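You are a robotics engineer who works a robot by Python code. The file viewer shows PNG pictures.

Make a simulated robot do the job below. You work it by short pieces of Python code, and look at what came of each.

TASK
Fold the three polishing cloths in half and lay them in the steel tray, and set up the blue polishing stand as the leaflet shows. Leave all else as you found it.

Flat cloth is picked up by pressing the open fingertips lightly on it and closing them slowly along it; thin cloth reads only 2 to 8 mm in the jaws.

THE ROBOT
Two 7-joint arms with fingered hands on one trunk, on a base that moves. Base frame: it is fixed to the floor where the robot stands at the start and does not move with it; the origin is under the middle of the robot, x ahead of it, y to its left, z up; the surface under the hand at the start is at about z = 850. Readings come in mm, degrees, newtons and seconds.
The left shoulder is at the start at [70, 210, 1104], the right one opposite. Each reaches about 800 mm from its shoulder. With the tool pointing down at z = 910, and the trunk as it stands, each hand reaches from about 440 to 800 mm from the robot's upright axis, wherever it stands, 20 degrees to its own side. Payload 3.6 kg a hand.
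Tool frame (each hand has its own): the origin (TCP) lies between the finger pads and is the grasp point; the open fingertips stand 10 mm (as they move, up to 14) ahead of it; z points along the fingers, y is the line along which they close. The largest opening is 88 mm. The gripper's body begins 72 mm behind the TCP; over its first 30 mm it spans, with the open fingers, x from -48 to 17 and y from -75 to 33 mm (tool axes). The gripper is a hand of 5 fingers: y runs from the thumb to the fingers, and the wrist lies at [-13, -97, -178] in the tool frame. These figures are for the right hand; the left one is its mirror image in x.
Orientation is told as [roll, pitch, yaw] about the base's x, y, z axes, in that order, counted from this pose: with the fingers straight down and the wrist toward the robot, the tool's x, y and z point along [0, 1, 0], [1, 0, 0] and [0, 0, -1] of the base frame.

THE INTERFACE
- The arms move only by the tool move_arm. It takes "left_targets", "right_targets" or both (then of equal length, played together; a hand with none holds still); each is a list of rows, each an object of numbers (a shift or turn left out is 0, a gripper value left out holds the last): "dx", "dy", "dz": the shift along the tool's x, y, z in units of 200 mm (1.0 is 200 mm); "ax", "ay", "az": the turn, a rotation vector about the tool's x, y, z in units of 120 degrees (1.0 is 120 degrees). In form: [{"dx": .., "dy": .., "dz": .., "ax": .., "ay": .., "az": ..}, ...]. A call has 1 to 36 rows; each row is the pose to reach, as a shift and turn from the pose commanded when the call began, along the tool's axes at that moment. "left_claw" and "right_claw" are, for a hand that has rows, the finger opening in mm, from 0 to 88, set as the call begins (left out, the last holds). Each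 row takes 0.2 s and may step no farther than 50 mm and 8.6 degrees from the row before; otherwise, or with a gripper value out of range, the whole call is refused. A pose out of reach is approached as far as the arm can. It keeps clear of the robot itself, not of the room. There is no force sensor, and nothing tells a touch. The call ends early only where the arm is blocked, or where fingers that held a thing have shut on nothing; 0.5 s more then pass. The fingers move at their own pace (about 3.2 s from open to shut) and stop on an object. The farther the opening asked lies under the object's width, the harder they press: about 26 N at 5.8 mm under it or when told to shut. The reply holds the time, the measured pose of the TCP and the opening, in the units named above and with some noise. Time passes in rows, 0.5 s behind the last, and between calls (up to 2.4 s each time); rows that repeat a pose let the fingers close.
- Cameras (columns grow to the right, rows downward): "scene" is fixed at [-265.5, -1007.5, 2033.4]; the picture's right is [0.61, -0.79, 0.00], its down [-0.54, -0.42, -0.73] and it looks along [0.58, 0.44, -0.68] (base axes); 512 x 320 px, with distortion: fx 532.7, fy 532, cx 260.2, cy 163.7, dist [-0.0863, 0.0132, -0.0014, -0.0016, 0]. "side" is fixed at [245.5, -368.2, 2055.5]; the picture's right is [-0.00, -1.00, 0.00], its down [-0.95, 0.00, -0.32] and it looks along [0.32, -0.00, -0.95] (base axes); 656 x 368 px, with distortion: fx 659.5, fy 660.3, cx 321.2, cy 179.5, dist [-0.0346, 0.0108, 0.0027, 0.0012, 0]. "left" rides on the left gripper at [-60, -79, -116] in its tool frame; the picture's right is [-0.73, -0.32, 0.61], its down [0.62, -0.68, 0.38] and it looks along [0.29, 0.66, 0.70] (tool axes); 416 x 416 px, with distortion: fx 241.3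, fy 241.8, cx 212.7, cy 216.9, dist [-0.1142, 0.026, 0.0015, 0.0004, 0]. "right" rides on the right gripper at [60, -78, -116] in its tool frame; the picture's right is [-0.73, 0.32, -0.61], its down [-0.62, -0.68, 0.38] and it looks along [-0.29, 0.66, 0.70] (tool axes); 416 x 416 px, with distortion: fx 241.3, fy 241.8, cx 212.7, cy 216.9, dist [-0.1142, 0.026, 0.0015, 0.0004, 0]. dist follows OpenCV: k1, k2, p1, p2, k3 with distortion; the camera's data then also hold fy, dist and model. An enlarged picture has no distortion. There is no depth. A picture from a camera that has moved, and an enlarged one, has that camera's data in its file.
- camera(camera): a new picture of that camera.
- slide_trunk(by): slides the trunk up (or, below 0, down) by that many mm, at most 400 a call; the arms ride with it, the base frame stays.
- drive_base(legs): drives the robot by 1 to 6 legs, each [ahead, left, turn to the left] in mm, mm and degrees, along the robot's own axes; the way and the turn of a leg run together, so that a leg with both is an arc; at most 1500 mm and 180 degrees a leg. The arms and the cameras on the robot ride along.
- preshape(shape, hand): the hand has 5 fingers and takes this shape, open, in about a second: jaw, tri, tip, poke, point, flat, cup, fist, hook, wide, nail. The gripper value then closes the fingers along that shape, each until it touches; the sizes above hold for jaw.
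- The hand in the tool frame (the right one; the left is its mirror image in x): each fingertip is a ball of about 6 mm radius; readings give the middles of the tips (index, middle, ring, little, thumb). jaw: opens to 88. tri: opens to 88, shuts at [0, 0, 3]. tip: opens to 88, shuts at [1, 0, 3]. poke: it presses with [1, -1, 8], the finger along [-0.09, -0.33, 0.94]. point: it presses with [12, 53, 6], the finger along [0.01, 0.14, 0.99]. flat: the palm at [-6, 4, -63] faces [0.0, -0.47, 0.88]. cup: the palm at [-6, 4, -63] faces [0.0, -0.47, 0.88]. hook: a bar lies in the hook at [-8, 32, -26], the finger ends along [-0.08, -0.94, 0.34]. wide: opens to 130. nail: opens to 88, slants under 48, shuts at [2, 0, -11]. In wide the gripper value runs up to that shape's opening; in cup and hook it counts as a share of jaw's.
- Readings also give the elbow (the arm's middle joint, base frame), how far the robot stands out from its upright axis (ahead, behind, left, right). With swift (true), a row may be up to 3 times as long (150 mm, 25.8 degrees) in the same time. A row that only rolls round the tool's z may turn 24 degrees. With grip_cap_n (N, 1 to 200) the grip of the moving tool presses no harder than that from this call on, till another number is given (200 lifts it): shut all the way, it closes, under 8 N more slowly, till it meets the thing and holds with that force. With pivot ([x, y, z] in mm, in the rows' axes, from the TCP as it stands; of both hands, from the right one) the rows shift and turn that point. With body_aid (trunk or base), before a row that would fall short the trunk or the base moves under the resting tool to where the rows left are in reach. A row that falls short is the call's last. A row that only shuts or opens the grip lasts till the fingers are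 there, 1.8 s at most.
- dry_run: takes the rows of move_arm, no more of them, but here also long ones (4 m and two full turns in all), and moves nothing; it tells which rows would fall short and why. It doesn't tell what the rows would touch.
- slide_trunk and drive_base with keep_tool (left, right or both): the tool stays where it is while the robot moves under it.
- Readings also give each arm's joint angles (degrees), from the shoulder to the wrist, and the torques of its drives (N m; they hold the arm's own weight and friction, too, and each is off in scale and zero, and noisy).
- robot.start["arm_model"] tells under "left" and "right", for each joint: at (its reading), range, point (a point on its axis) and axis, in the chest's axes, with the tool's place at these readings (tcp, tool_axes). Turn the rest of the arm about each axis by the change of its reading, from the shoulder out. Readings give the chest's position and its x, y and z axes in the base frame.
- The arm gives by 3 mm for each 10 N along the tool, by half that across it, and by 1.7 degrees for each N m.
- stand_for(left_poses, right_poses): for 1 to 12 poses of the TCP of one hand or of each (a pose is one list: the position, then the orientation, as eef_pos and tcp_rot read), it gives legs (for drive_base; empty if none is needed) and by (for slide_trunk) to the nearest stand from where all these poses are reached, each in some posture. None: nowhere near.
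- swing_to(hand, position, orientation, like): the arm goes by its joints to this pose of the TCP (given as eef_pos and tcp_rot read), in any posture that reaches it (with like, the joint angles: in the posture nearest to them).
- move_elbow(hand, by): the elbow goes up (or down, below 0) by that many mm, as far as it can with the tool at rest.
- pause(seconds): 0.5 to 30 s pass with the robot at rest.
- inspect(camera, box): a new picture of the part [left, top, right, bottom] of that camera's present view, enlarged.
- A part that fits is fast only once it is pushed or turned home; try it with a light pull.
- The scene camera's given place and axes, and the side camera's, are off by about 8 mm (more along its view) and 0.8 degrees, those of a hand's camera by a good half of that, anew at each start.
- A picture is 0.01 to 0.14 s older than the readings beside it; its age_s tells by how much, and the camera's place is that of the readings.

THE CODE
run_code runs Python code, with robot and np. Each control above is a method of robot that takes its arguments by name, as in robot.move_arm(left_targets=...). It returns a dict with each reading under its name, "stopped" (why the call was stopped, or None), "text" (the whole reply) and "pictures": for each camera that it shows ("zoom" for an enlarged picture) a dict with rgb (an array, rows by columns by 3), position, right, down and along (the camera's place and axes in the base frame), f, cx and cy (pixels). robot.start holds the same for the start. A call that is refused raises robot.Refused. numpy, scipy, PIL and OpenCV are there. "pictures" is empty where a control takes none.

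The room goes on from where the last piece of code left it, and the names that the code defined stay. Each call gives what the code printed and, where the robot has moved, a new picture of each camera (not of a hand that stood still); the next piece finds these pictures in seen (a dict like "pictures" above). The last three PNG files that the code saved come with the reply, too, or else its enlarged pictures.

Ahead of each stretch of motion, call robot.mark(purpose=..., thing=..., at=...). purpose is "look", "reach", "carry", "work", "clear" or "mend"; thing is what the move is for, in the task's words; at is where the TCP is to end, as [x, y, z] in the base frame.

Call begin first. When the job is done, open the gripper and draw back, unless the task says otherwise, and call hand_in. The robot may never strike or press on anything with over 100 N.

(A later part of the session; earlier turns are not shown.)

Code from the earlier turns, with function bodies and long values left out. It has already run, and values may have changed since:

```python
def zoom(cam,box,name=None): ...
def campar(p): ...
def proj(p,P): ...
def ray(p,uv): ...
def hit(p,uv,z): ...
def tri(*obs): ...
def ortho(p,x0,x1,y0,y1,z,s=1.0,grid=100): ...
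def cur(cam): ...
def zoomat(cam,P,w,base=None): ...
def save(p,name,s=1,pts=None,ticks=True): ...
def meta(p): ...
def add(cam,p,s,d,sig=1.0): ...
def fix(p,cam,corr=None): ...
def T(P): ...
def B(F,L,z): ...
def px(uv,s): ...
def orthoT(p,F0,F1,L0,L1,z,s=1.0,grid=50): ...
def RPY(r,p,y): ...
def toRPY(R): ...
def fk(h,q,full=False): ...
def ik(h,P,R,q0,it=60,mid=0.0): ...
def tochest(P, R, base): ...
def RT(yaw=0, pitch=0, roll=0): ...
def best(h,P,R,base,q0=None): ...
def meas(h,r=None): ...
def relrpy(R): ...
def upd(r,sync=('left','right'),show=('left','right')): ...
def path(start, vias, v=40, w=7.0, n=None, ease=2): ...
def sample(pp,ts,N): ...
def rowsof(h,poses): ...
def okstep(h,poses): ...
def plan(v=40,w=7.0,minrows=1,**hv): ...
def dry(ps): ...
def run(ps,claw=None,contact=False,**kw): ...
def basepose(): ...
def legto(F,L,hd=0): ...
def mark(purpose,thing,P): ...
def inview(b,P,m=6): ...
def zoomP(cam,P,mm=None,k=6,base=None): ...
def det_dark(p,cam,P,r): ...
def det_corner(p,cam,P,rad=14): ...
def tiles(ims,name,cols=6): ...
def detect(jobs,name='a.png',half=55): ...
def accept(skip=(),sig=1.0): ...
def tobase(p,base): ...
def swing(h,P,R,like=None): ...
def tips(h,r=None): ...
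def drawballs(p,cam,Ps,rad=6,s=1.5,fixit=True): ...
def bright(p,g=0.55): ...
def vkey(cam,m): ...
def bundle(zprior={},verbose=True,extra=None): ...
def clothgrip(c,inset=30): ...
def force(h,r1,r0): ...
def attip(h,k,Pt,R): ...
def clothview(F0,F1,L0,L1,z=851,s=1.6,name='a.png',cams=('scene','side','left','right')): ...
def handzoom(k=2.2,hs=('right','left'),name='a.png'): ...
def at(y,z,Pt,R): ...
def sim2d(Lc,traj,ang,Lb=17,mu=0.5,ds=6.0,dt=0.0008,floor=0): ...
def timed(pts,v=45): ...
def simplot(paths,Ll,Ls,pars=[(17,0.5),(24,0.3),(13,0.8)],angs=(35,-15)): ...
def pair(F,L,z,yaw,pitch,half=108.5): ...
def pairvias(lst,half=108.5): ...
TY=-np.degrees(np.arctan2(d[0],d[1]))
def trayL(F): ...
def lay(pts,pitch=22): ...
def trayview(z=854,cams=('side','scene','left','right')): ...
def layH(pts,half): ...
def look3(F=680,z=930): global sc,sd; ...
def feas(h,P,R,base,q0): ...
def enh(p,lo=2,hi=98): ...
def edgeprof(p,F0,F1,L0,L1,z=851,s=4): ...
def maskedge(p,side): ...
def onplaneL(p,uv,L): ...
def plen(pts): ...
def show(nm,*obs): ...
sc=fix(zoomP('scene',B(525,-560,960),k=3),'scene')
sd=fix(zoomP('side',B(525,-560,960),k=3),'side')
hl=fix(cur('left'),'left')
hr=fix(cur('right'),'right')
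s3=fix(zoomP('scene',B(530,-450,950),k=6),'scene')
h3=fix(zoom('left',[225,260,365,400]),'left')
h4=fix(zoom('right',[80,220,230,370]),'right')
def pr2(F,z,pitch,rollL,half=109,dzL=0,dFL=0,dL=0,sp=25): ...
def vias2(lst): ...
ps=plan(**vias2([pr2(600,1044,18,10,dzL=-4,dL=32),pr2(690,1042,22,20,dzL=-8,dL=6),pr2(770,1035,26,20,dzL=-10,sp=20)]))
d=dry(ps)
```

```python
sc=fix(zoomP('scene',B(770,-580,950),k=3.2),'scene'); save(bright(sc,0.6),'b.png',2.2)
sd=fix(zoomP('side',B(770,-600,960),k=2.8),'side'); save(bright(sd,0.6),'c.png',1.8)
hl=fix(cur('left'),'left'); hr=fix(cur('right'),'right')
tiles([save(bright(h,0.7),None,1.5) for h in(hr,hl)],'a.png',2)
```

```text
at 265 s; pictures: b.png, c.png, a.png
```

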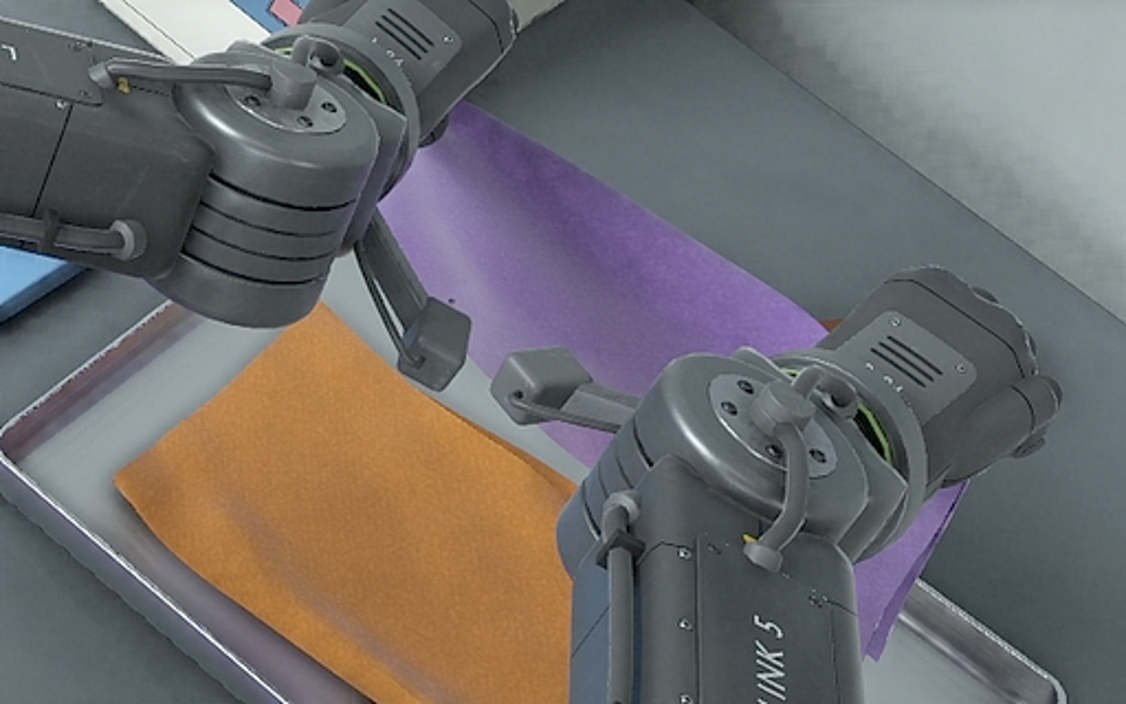

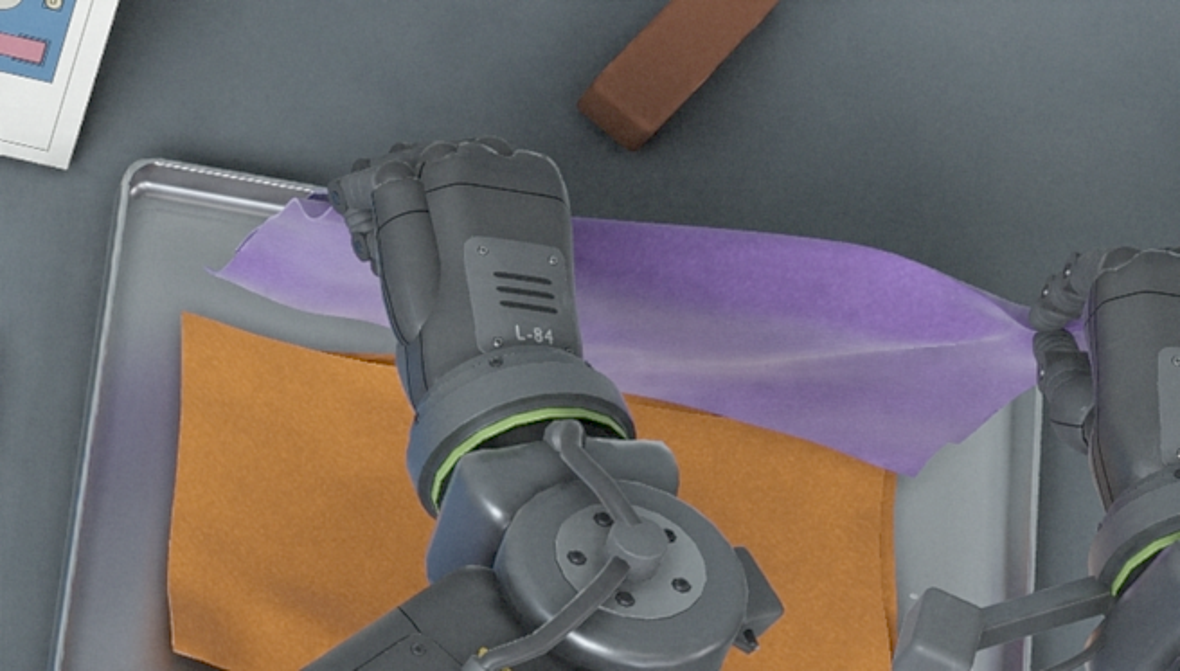

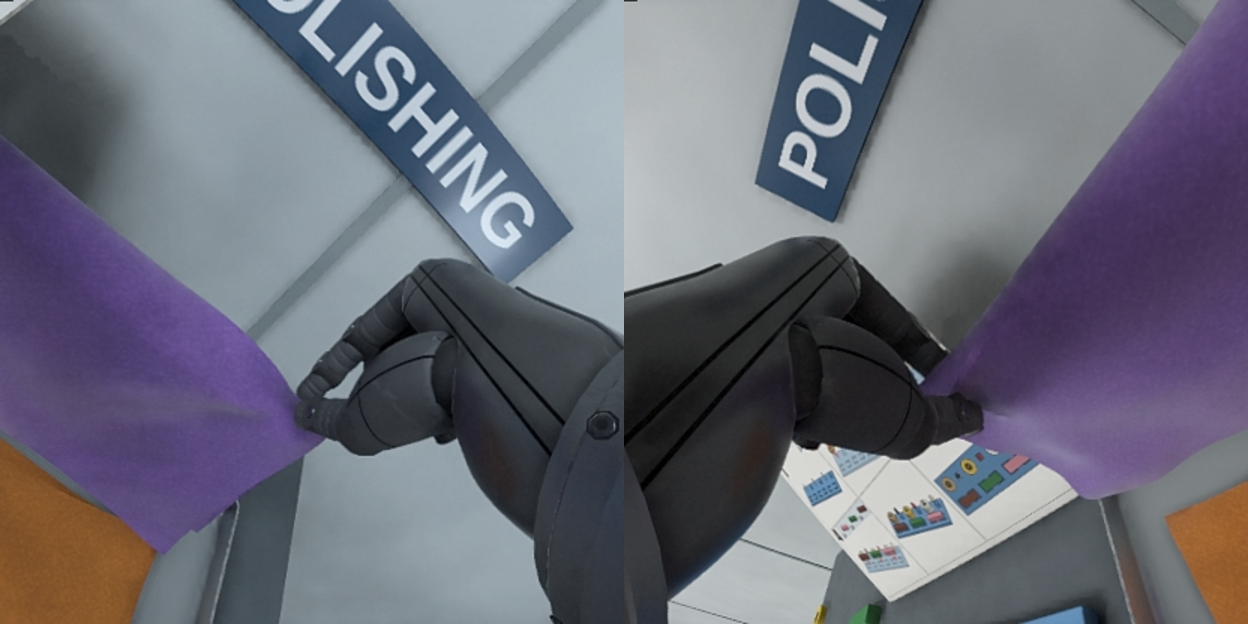

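```python
Pp=meas('left')[0]
show('L corner',(sd,px((217,275),1.8)),(hl,px((1087-624,497),1.5)))
Pp=meas('right')[0]
show('NR corner',(sd,px((913,476),1.8)),(hr,px((163,553),1.5)))
show('FR corner',(sd,px((957,443),1.8)),(hr,px((196,532),1.5)),(sc,px((877,660),2.2)))
s4=fix(zoomP('side',B(780,-480,950),k=6),'side'); save(bright(s4,0.6),'a.png',1.6)
s5=fix(zoomP('scene',B(780,-730,920),k=6),'scene'); save(bright(s5,0.6),'b.png',2)
h3=fix(zoom('left',[260,270,380,390]),'left'); save(bright(h3,0.55),'c.png',1.8)
```

```text
L corner [ 773. -461.  926.] [0.4, 0.4] dist 106.0
NR corner [ 768. -726.  892.] [0.9, 0.9] dist 145.0
FR corner [ 775. -732.  916.] [0.8, 0.9, 0.3] dist 122.0
at 265 s; pictures: a.png, b.png, c.png
```

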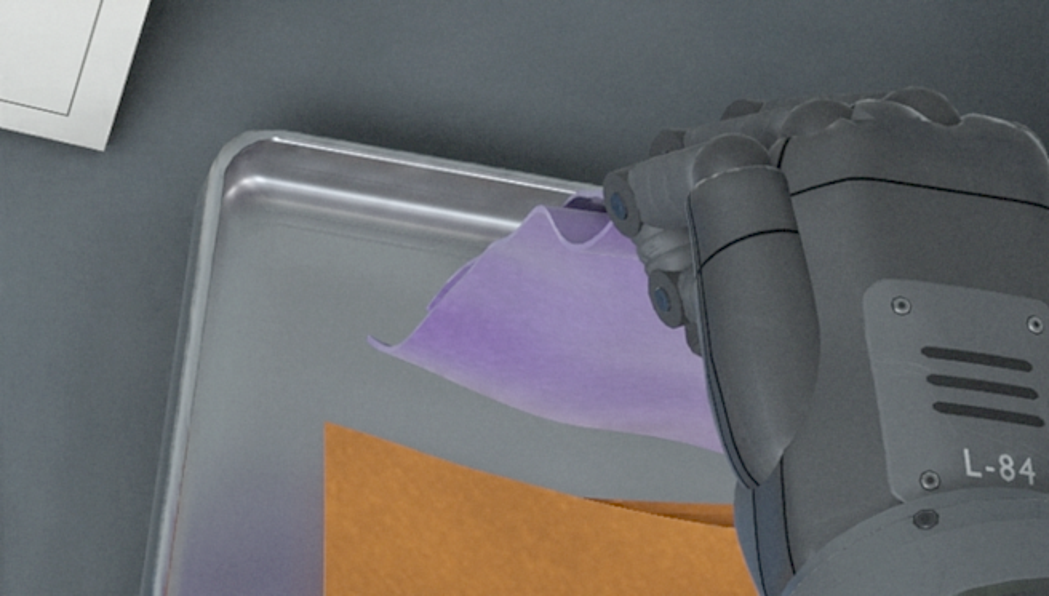

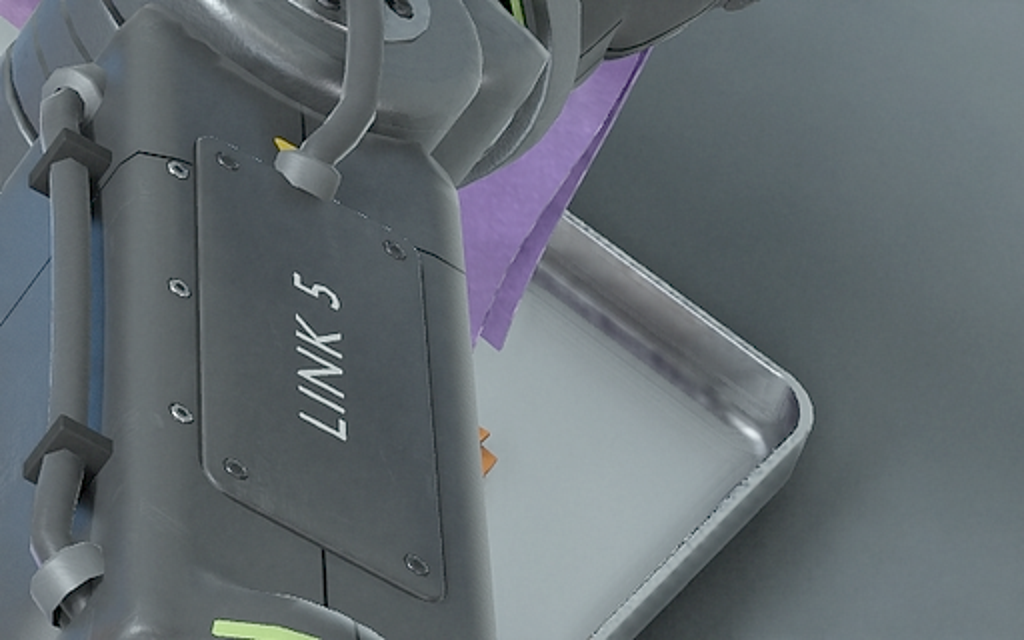

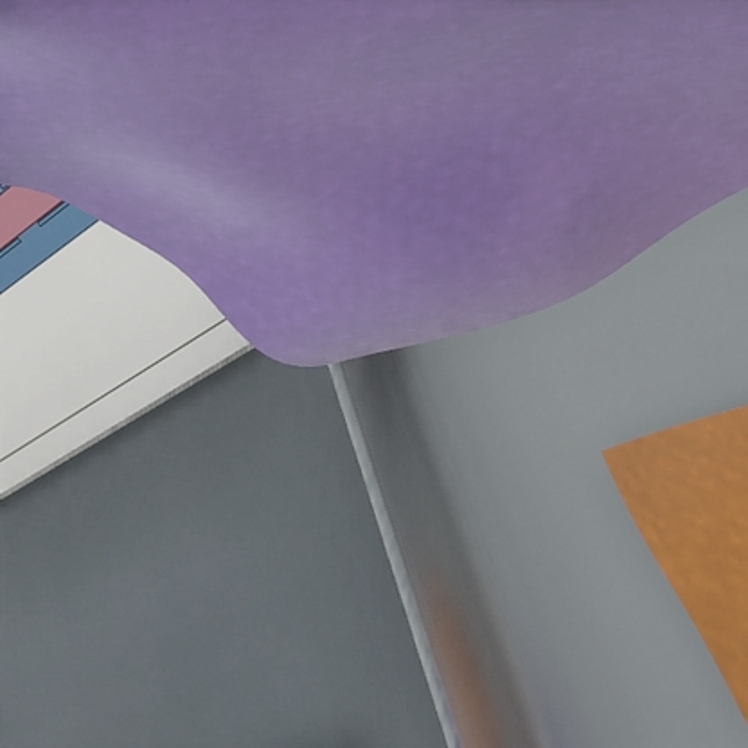

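```python
s6=fix(zoomP('side',B(772,-728,905),k=6),'side'); save(bright(s6,0.6),'a.png',1.6)
h6=fix(zoom('right',[80,300,170,390]),'right'); save(bright(h6,0.55),'b.png',1.8)
show('FR corner 2view',(sd,px((957,443),1.8)),(hr,px((196,532),1.5)))
show('FR corner sc+r',(s5,px((500,349),2)),(hr,px((196,532),1.5)))
```

```text
FR corner 2view [ 776. -733.  913.] [0.8, 0.8] dist 124.0
FR corner sc+r [ 776. -732.  914.] [0.5, 0.5] dist 124.0
at 265 s; pictures: a.png, b.png
```

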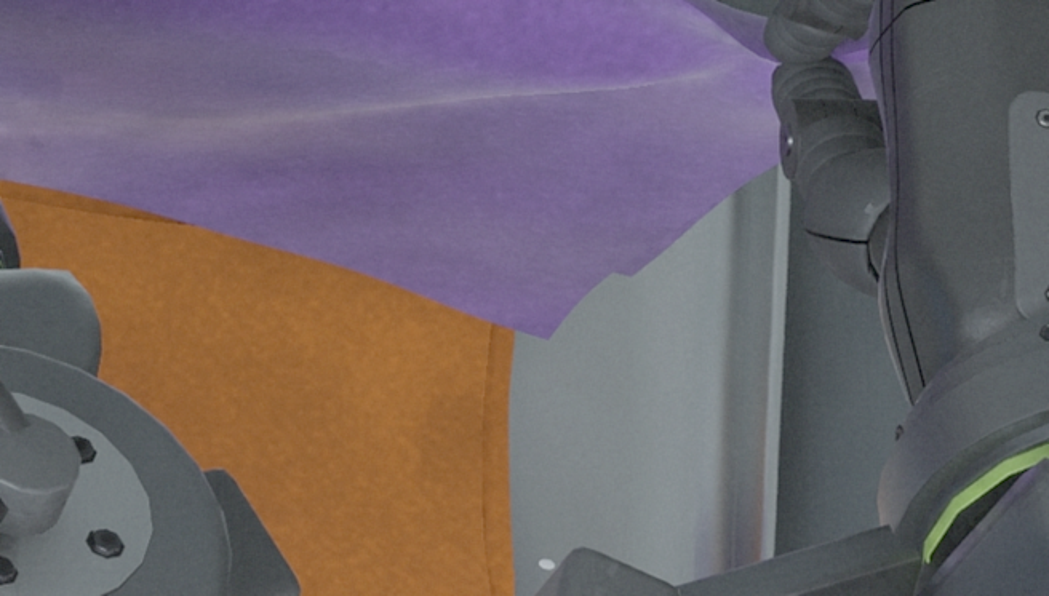

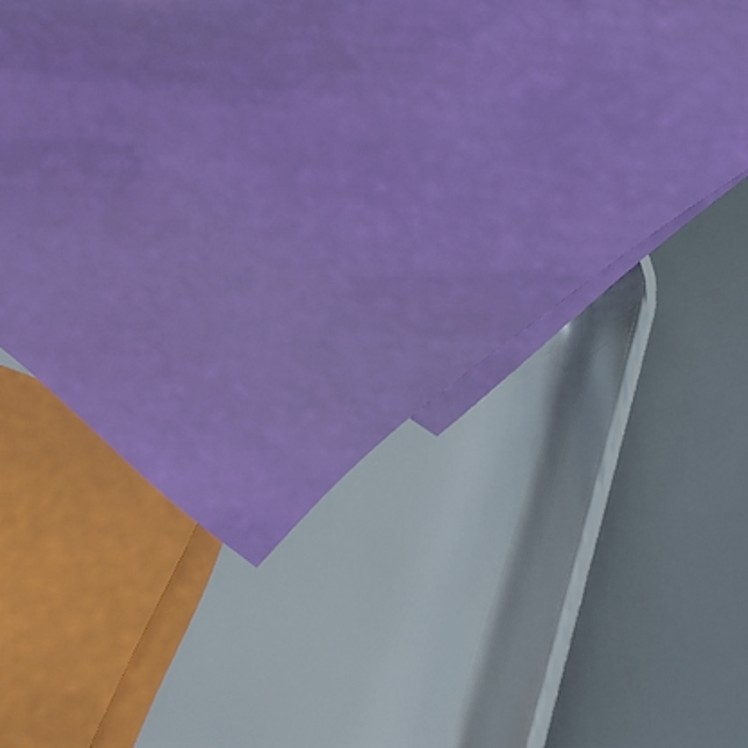

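```python
lay=[pr2(800,1026,29,19,dzL=-12,dL=-5,sp=18),
     pr2(816,1002,30,18,dzL=-14,dL=-7,sp=14),
     pr2(806,977,29,17,dzL=-14,dL=-7,sp=10),
     pr2(778,948,27,16,dzL=-11,dFL=3,dL=-7,sp=12),
     pr2(708,893,22,14,dzL=-3,dFL=10,dL=-7,sp=15),
     pr2(692,884,20,13,dzL=0,dFL=12,dL=-7,sp=8)]
mark('carry','purple polishing cloth',lay[-1]['right'][0])
ps=plan(**vias2(lay)); d=dry(ps)
print([round(np.linalg.norm(a[0]-b[0])) for a,b in zip(ps['left'],ps['right'])])
if 'every row' in d['text']:
    r=run(ps)
    trayview(z=858)
```

```text
rows 20 ['left hand would fall short: row 4, 5, 6 (row 4: the arm is stretched; short by 4.0 mm and 0.0 degrees; another posture of the arm reaches the last pose; with body_aid the robot looks for a place from which the rows are in reach)']
[218, 218, 218, 218, 218, 218, 218, 218, 218, 218, 218, 218, 218, 218, 218, 218, 218, 218, 218, 218]
at 265 s; pictures: scene, side
```

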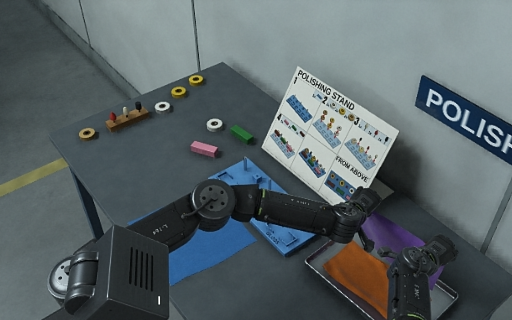

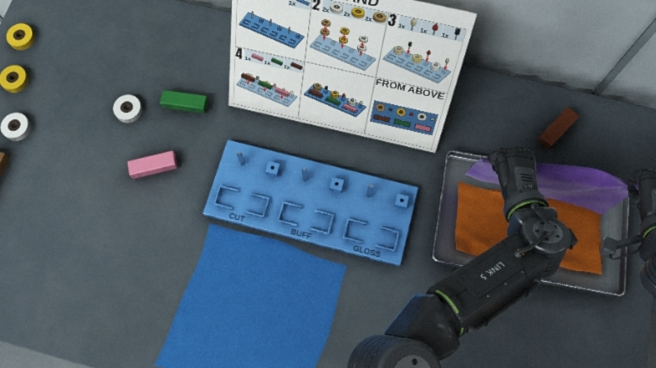

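```python
lay=[pr2(797,1026,30,18,dzL=-12,dL=-5,sp=18),
     pr2(812,1002,33,17,dzL=-14,dL=-7,sp=14),
     pr2(803,977,32,16,dzL=-14,dL=-7,sp=10),
     pr2(775,948,29,15,dzL=-11,dFL=3,dL=-7,sp=12),
     pr2(705,893,22,14,dzL=-3,dFL=10,dL=-7,sp=15),
     pr2(689,884,20,13,dzL=0,dFL=12,dL=-7,sp=8)]
mark('carry','purple polishing cloth',lay[-1]['right'][0])
ps=plan(**vias2(lay)); d=dry(ps)
if 'every row' in d['text']:
    r=run(ps)
    trayview(z=858)
```

```text
rows 20 ['every row is in reach']
  err left [ 0.   0.2 -0.5]
  err right [-0.1 -0.1 -0.2]
t 269.6 stopped None base [  -0.4 -582.9] 0.6 chest 1183.2
  left [ 696.  -506.4  883.5] ypr [ 2.4 19.9 12.9] open 0.0 q [78.0, 14.0, -102.0, 68.0, 21.0, -64.0, 82.0] elb [ 365. -327. 1113.] tq [11.58, -1.1, 7.1, 0.26, -0.73, 0.08, 0.02]
  right [ 693.9 -724.4  883.8] ypr [ 2.4 19.8 -0.1] open 0.8 q [90.0, 29.0, -121.0, 80.0, 22.0, -40.0, 100.0] elb [ 356. -917. 1167.] tq [15.8, 0.89, 5.4, -0.46, -0.5, -0.15, 0.08]
  >> ["left joints allow a turn about the tool's z of: [50.0, -50.0]", "right joints allow a turn about the tool's z of: [100.0, -90.0]"]
at 270 s; pictures: scene, right, left, side, a.png, b.png
```

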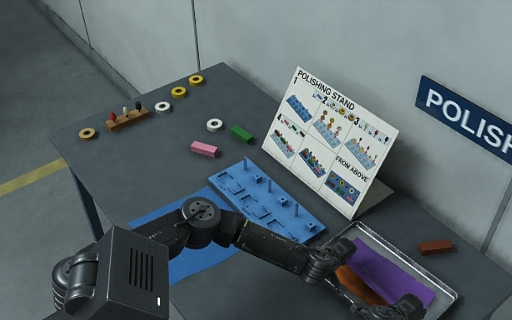

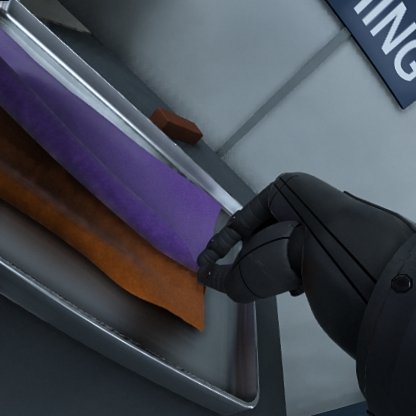

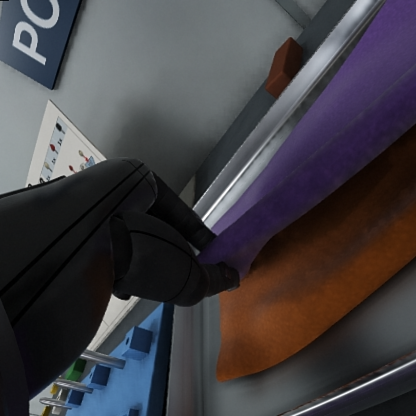

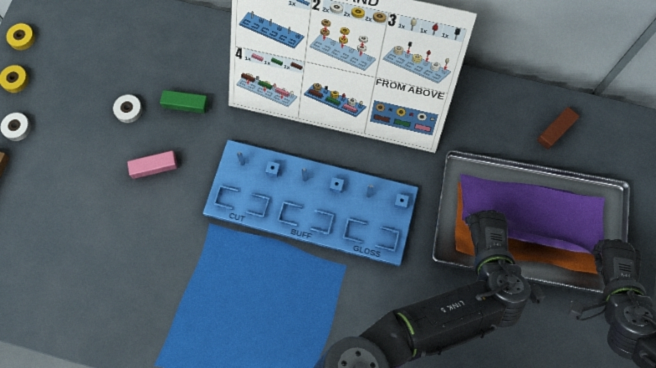

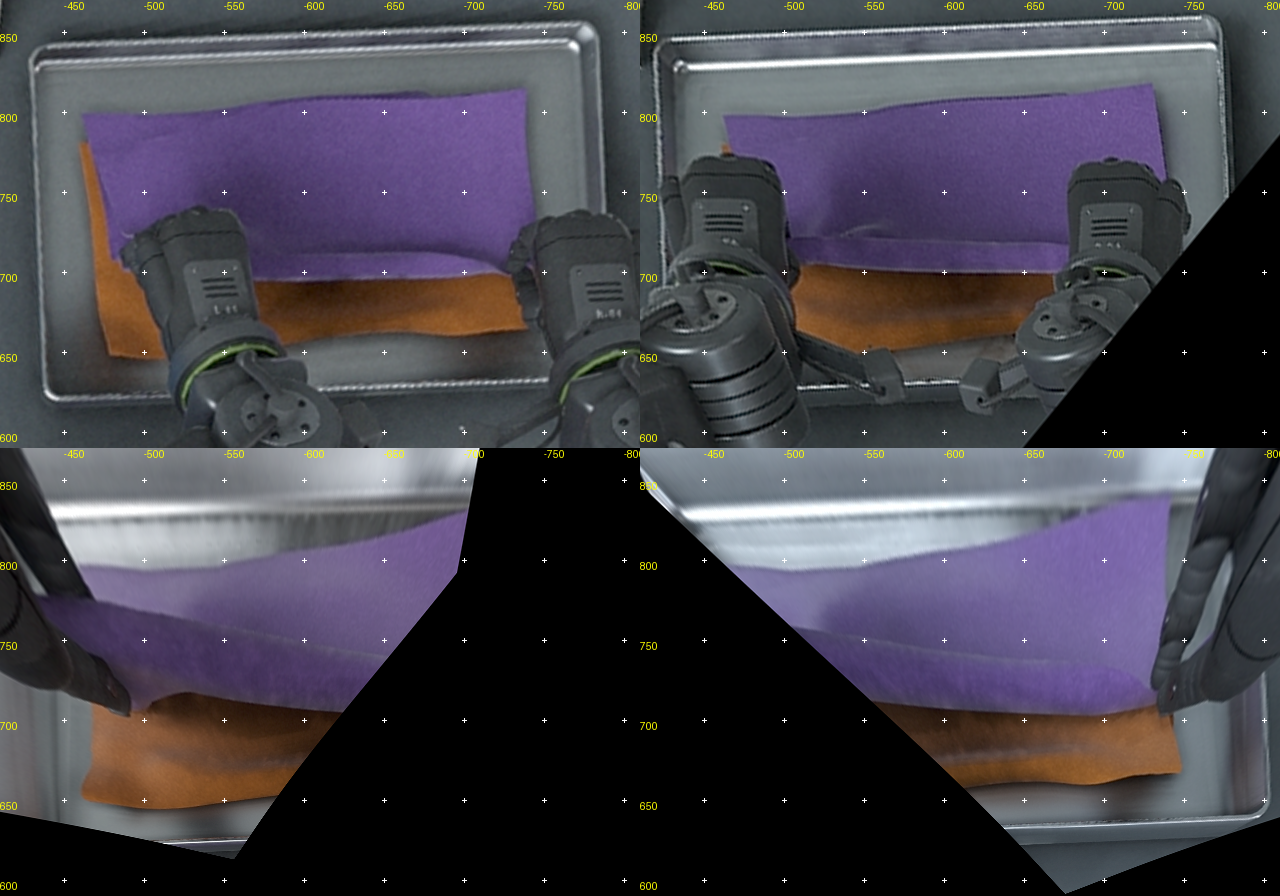

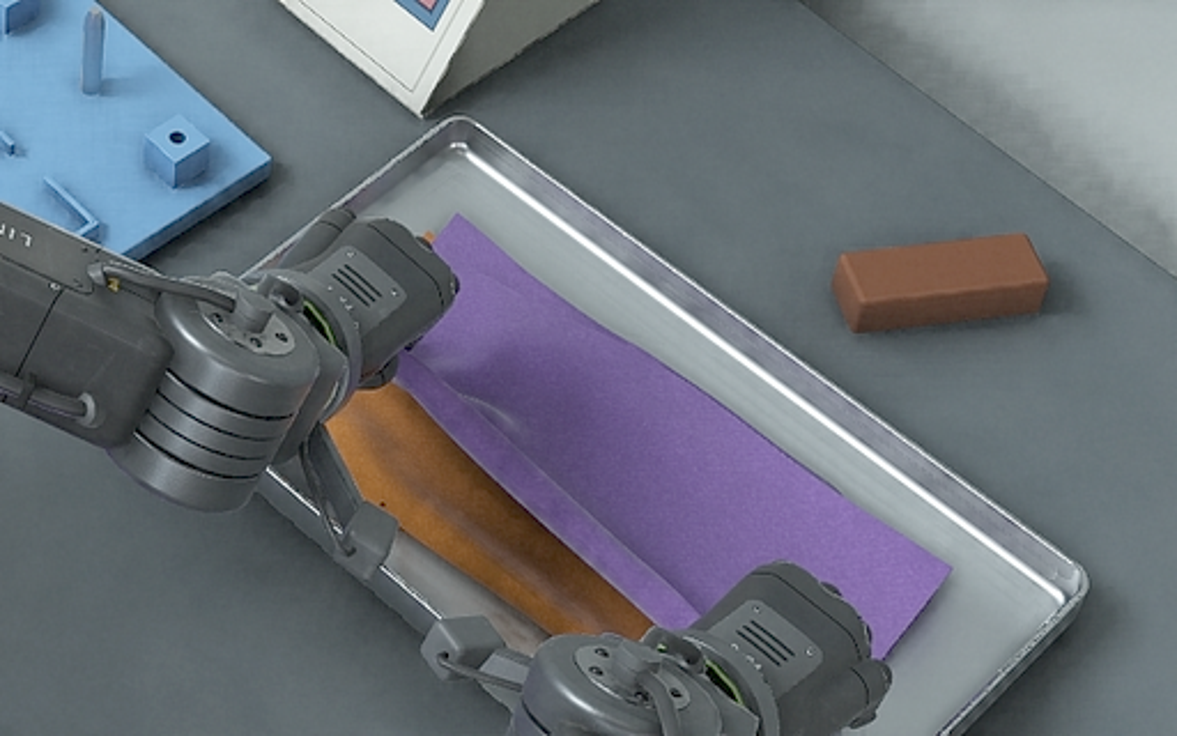

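```python
s5=fix(zoomP('scene',B(790,-735,865),k=6),'scene'); save(bright(s5,0.6),'a.png',2.2)
h6=fix(zoomP('right',B(790,-725,865),k=5),'right'); save(bright(h6,0.55),'b.png',1.8)
s6=fix(zoomP('side',B(785,-715,865),k=6),'side'); save(bright(s6,0.6),'c.png',1.6)
```

```text
at 270 s; pictures: a.png, b.png, c.png
```

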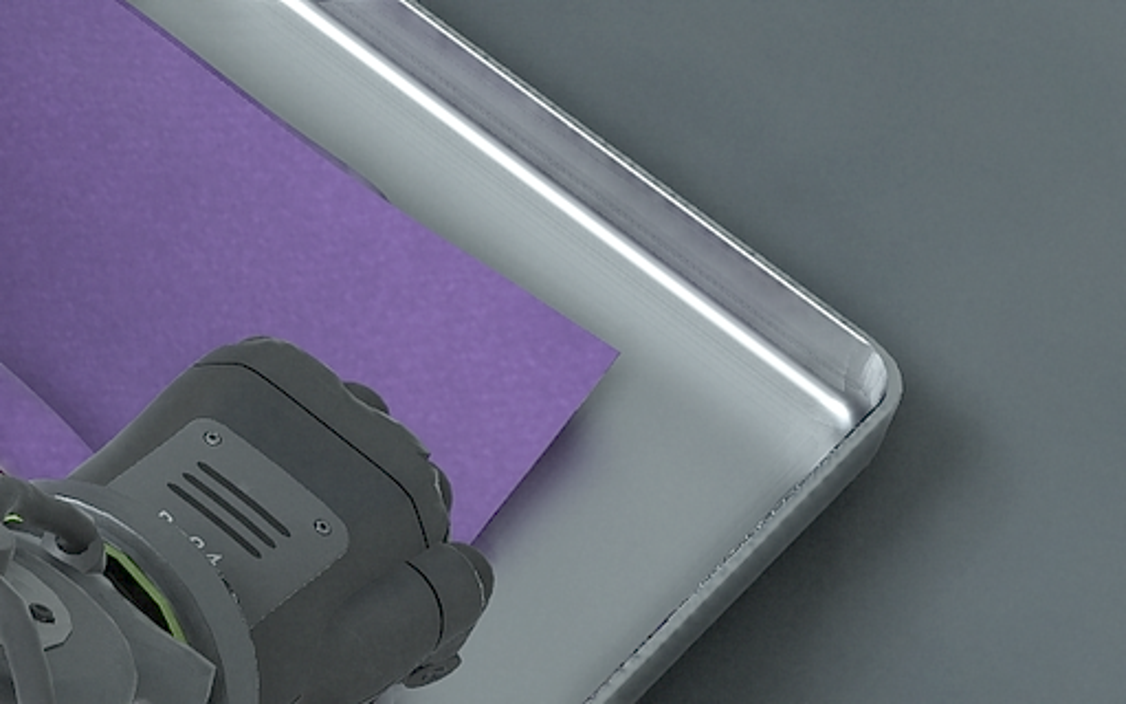

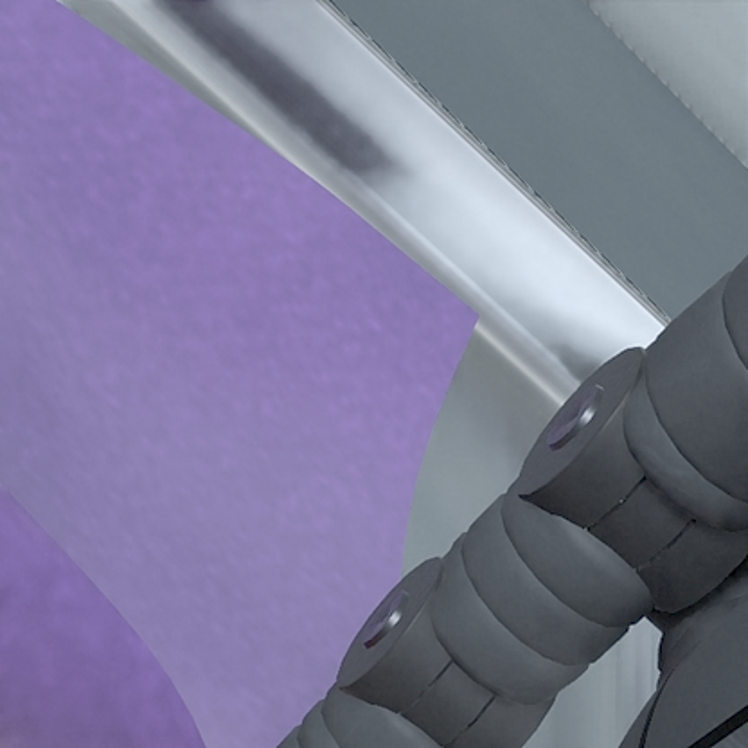

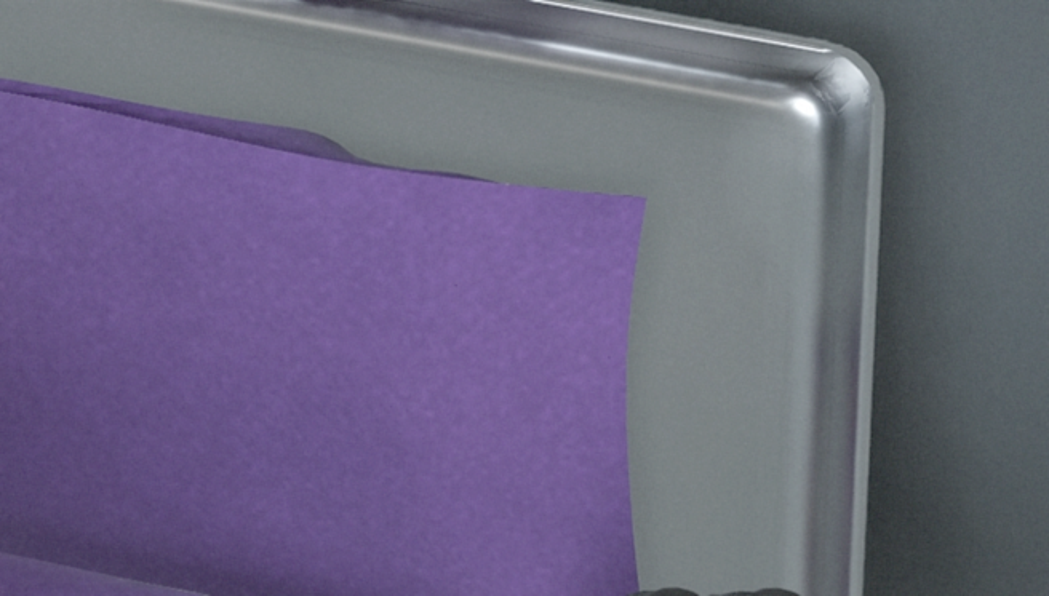

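```python
lay=[pr2(675,884,38,8,dzL=0,dFL=14,dL=-6,sp=5)]
mark('carry','purple polishing cloth',lay[-1]['right'][0])
ps=plan(w=5,**vias2(lay)); d=dry(ps)
if 'every row' in d['text']:
    r=run(ps)
    trayview(z=858)
```

```text
rows 5 ['every row is in reach']
  err left [-0.4  0.4 -0.1]
  err right [-0.6  0.  -0.4]
t 271.3 stopped None base [  -0.4 -582.9] 0.6 chest 1184.3
  left [ 683.6 -505.9  883.9] ypr [ 2.8 38.2  8. ] open 0.0 q [73.0, 18.0, -106.0, 78.0, -5.0, -69.0, 104.0] elb [ 353. -302. 1090.] tq [10.48, -1.99, 7.21, 0.41, -0.9, -0.26, 0.07]
  right [ 679.4 -724.   883.6] ypr [ 2.8 38.3  0. ] open 0.7 q [79.0, 34.0, -115.0, 87.0, -14.0, -53.0, 118.0] elb [ 337. -940. 1119.] tq [14.04, 0.95, 5.52, 0.24, -0.59, -0.36, 0.1]
  >> ["left joints allow a turn about the tool's z of: [90.0, -20.0]", "right joints allow a turn about the tool's z of: [50.0, -330.0]"]
at 271 s; pictures: scene, right, left, side, a.png, b.png
```

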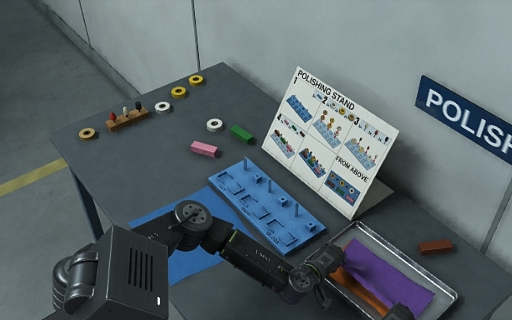

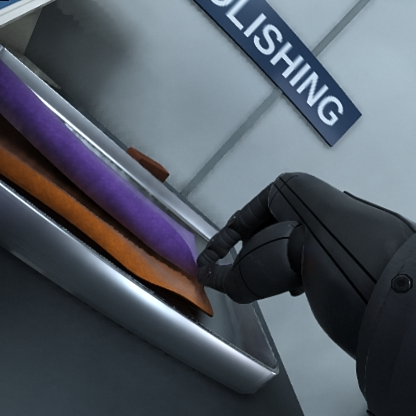

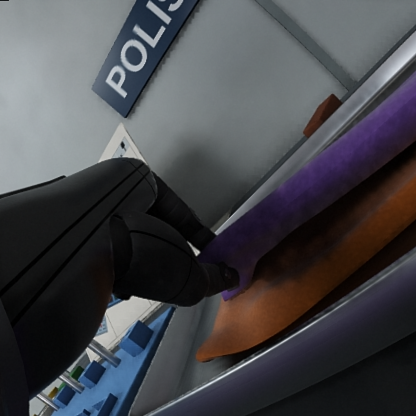

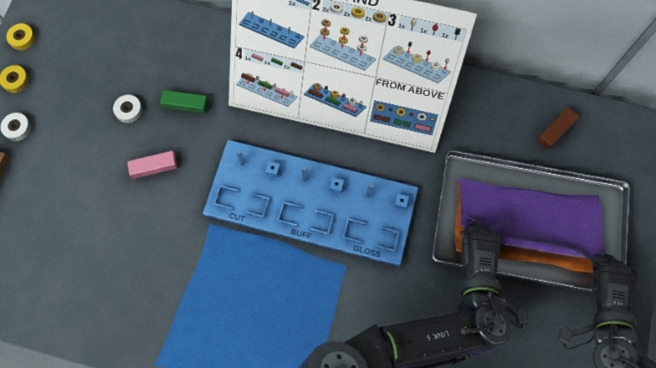

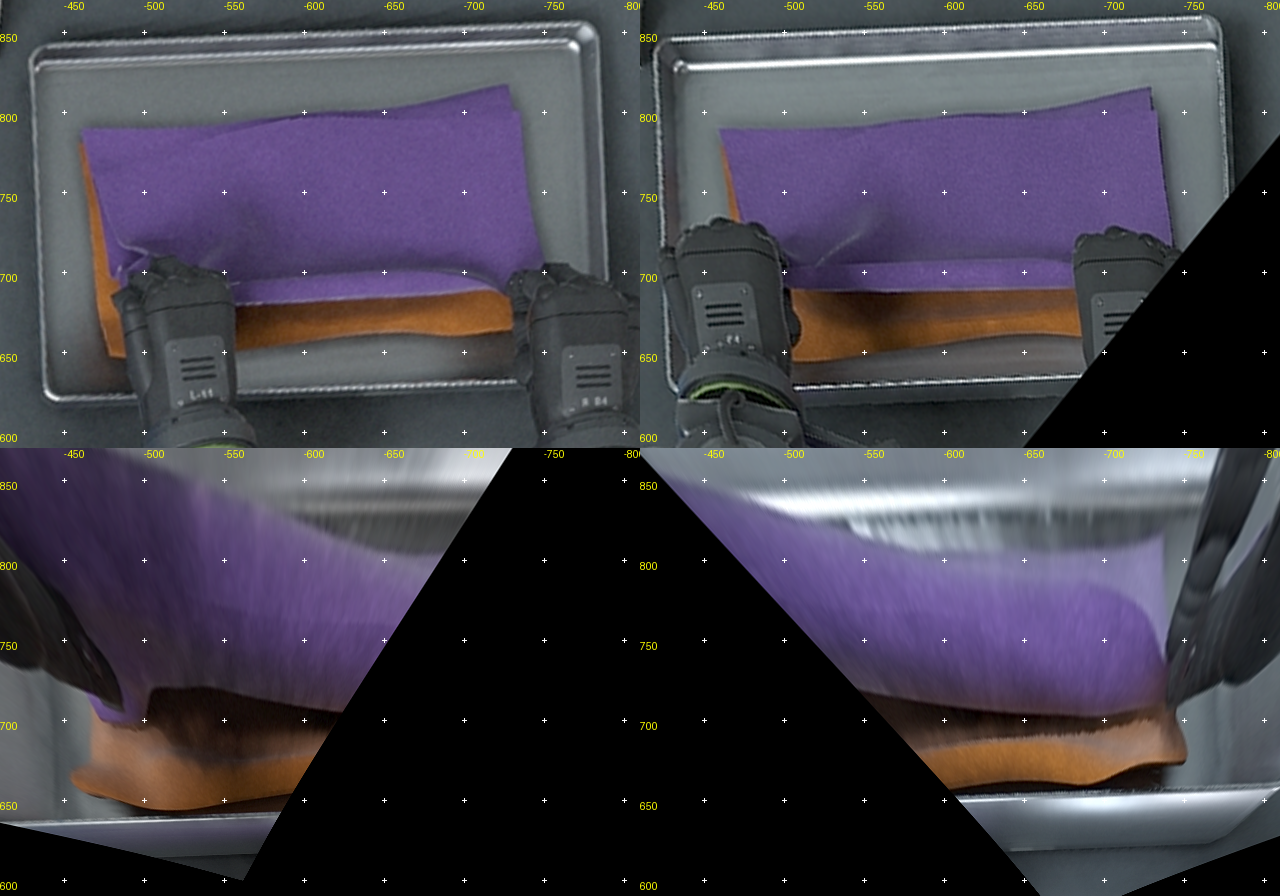

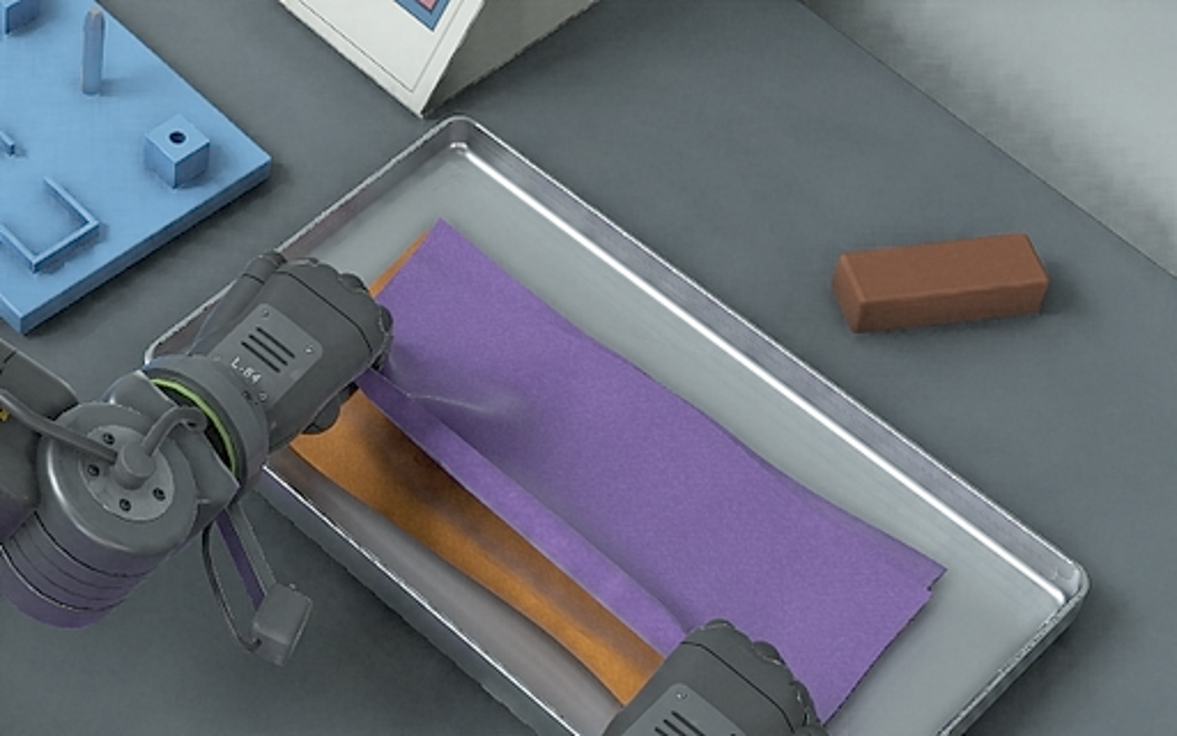

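```python
rel=[pr2(672,887,35,7,dFL=14,dL=-6,sp=1.6),pr2(654,895,29,5,dFL=12,dL=-6,sp=8),pr2(600,940,12,0,dFL=4,dL=0,sp=22)]
mark('clear','purple polishing cloth',rel[-1]['right'][0])
ps=plan(w=6,**vias2(rel)); d=dry(ps)
if 'every row' in d['text']:
    r=run(ps,claw=34,grip_cap_n=200)
```

```text
rows 10 ['every row is in reach']
  err left [-0.2  0.2 -0.3]
  err right [0.3 0.3 0.4]
t 273.9 stopped None base [  -0.4 -582.9] 0.6 chest 1184.5
  left [ 598.8 -503.5  939.7] ypr [ 2.7 12.2 -0.1] open 35.1 q [84.0, 32.0, -98.0, 102.0, 32.0, -71.0, 87.0] elb [ 342. -236. 1149.] tq [10.44, -0.78, 8.85, 0.4, -0.66, 0.13, 0.02]
  right [ 605.3 -721.1  940.4] ypr [ 2.6 12.1  0.2] open 33.6 q [100.0, 39.0, -120.0, 105.0, 36.0, -53.0, 92.0] elb [ 328. -965. 1217.] tq [14.06, -0.78, 5.67, -0.18, -0.4, 0.07, -0.01]
  >> ["left joints allow a turn about the tool's z of: [50.0, -90.0]", "right joints allow a turn about the tool's z of: [110.0, -40.0]"]
at 274 s; pictures: scene, right, left, side
```

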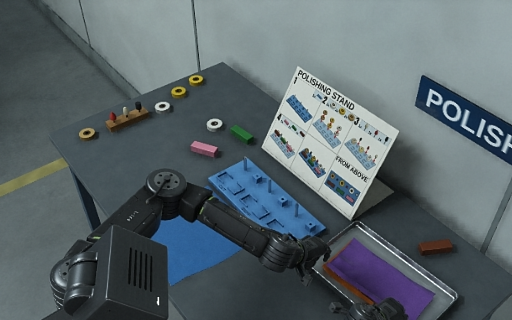

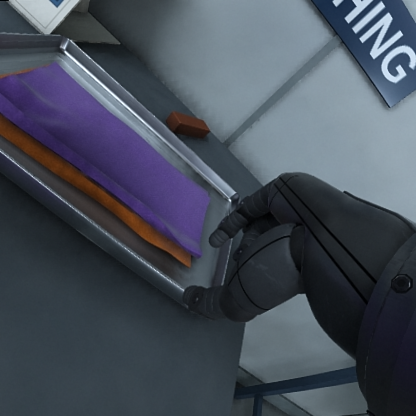

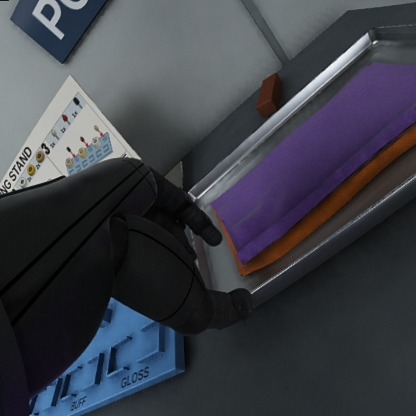

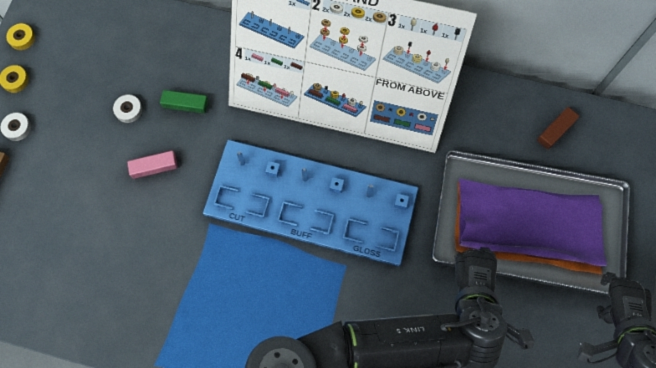

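```python
trayview(z=858)
tiles([save(bright(cur(h),0.7),None,1.5) for h in('right','left')],'c.png',2)
```

```text
at 274 s; pictures: a.png, b.png, c.png
```

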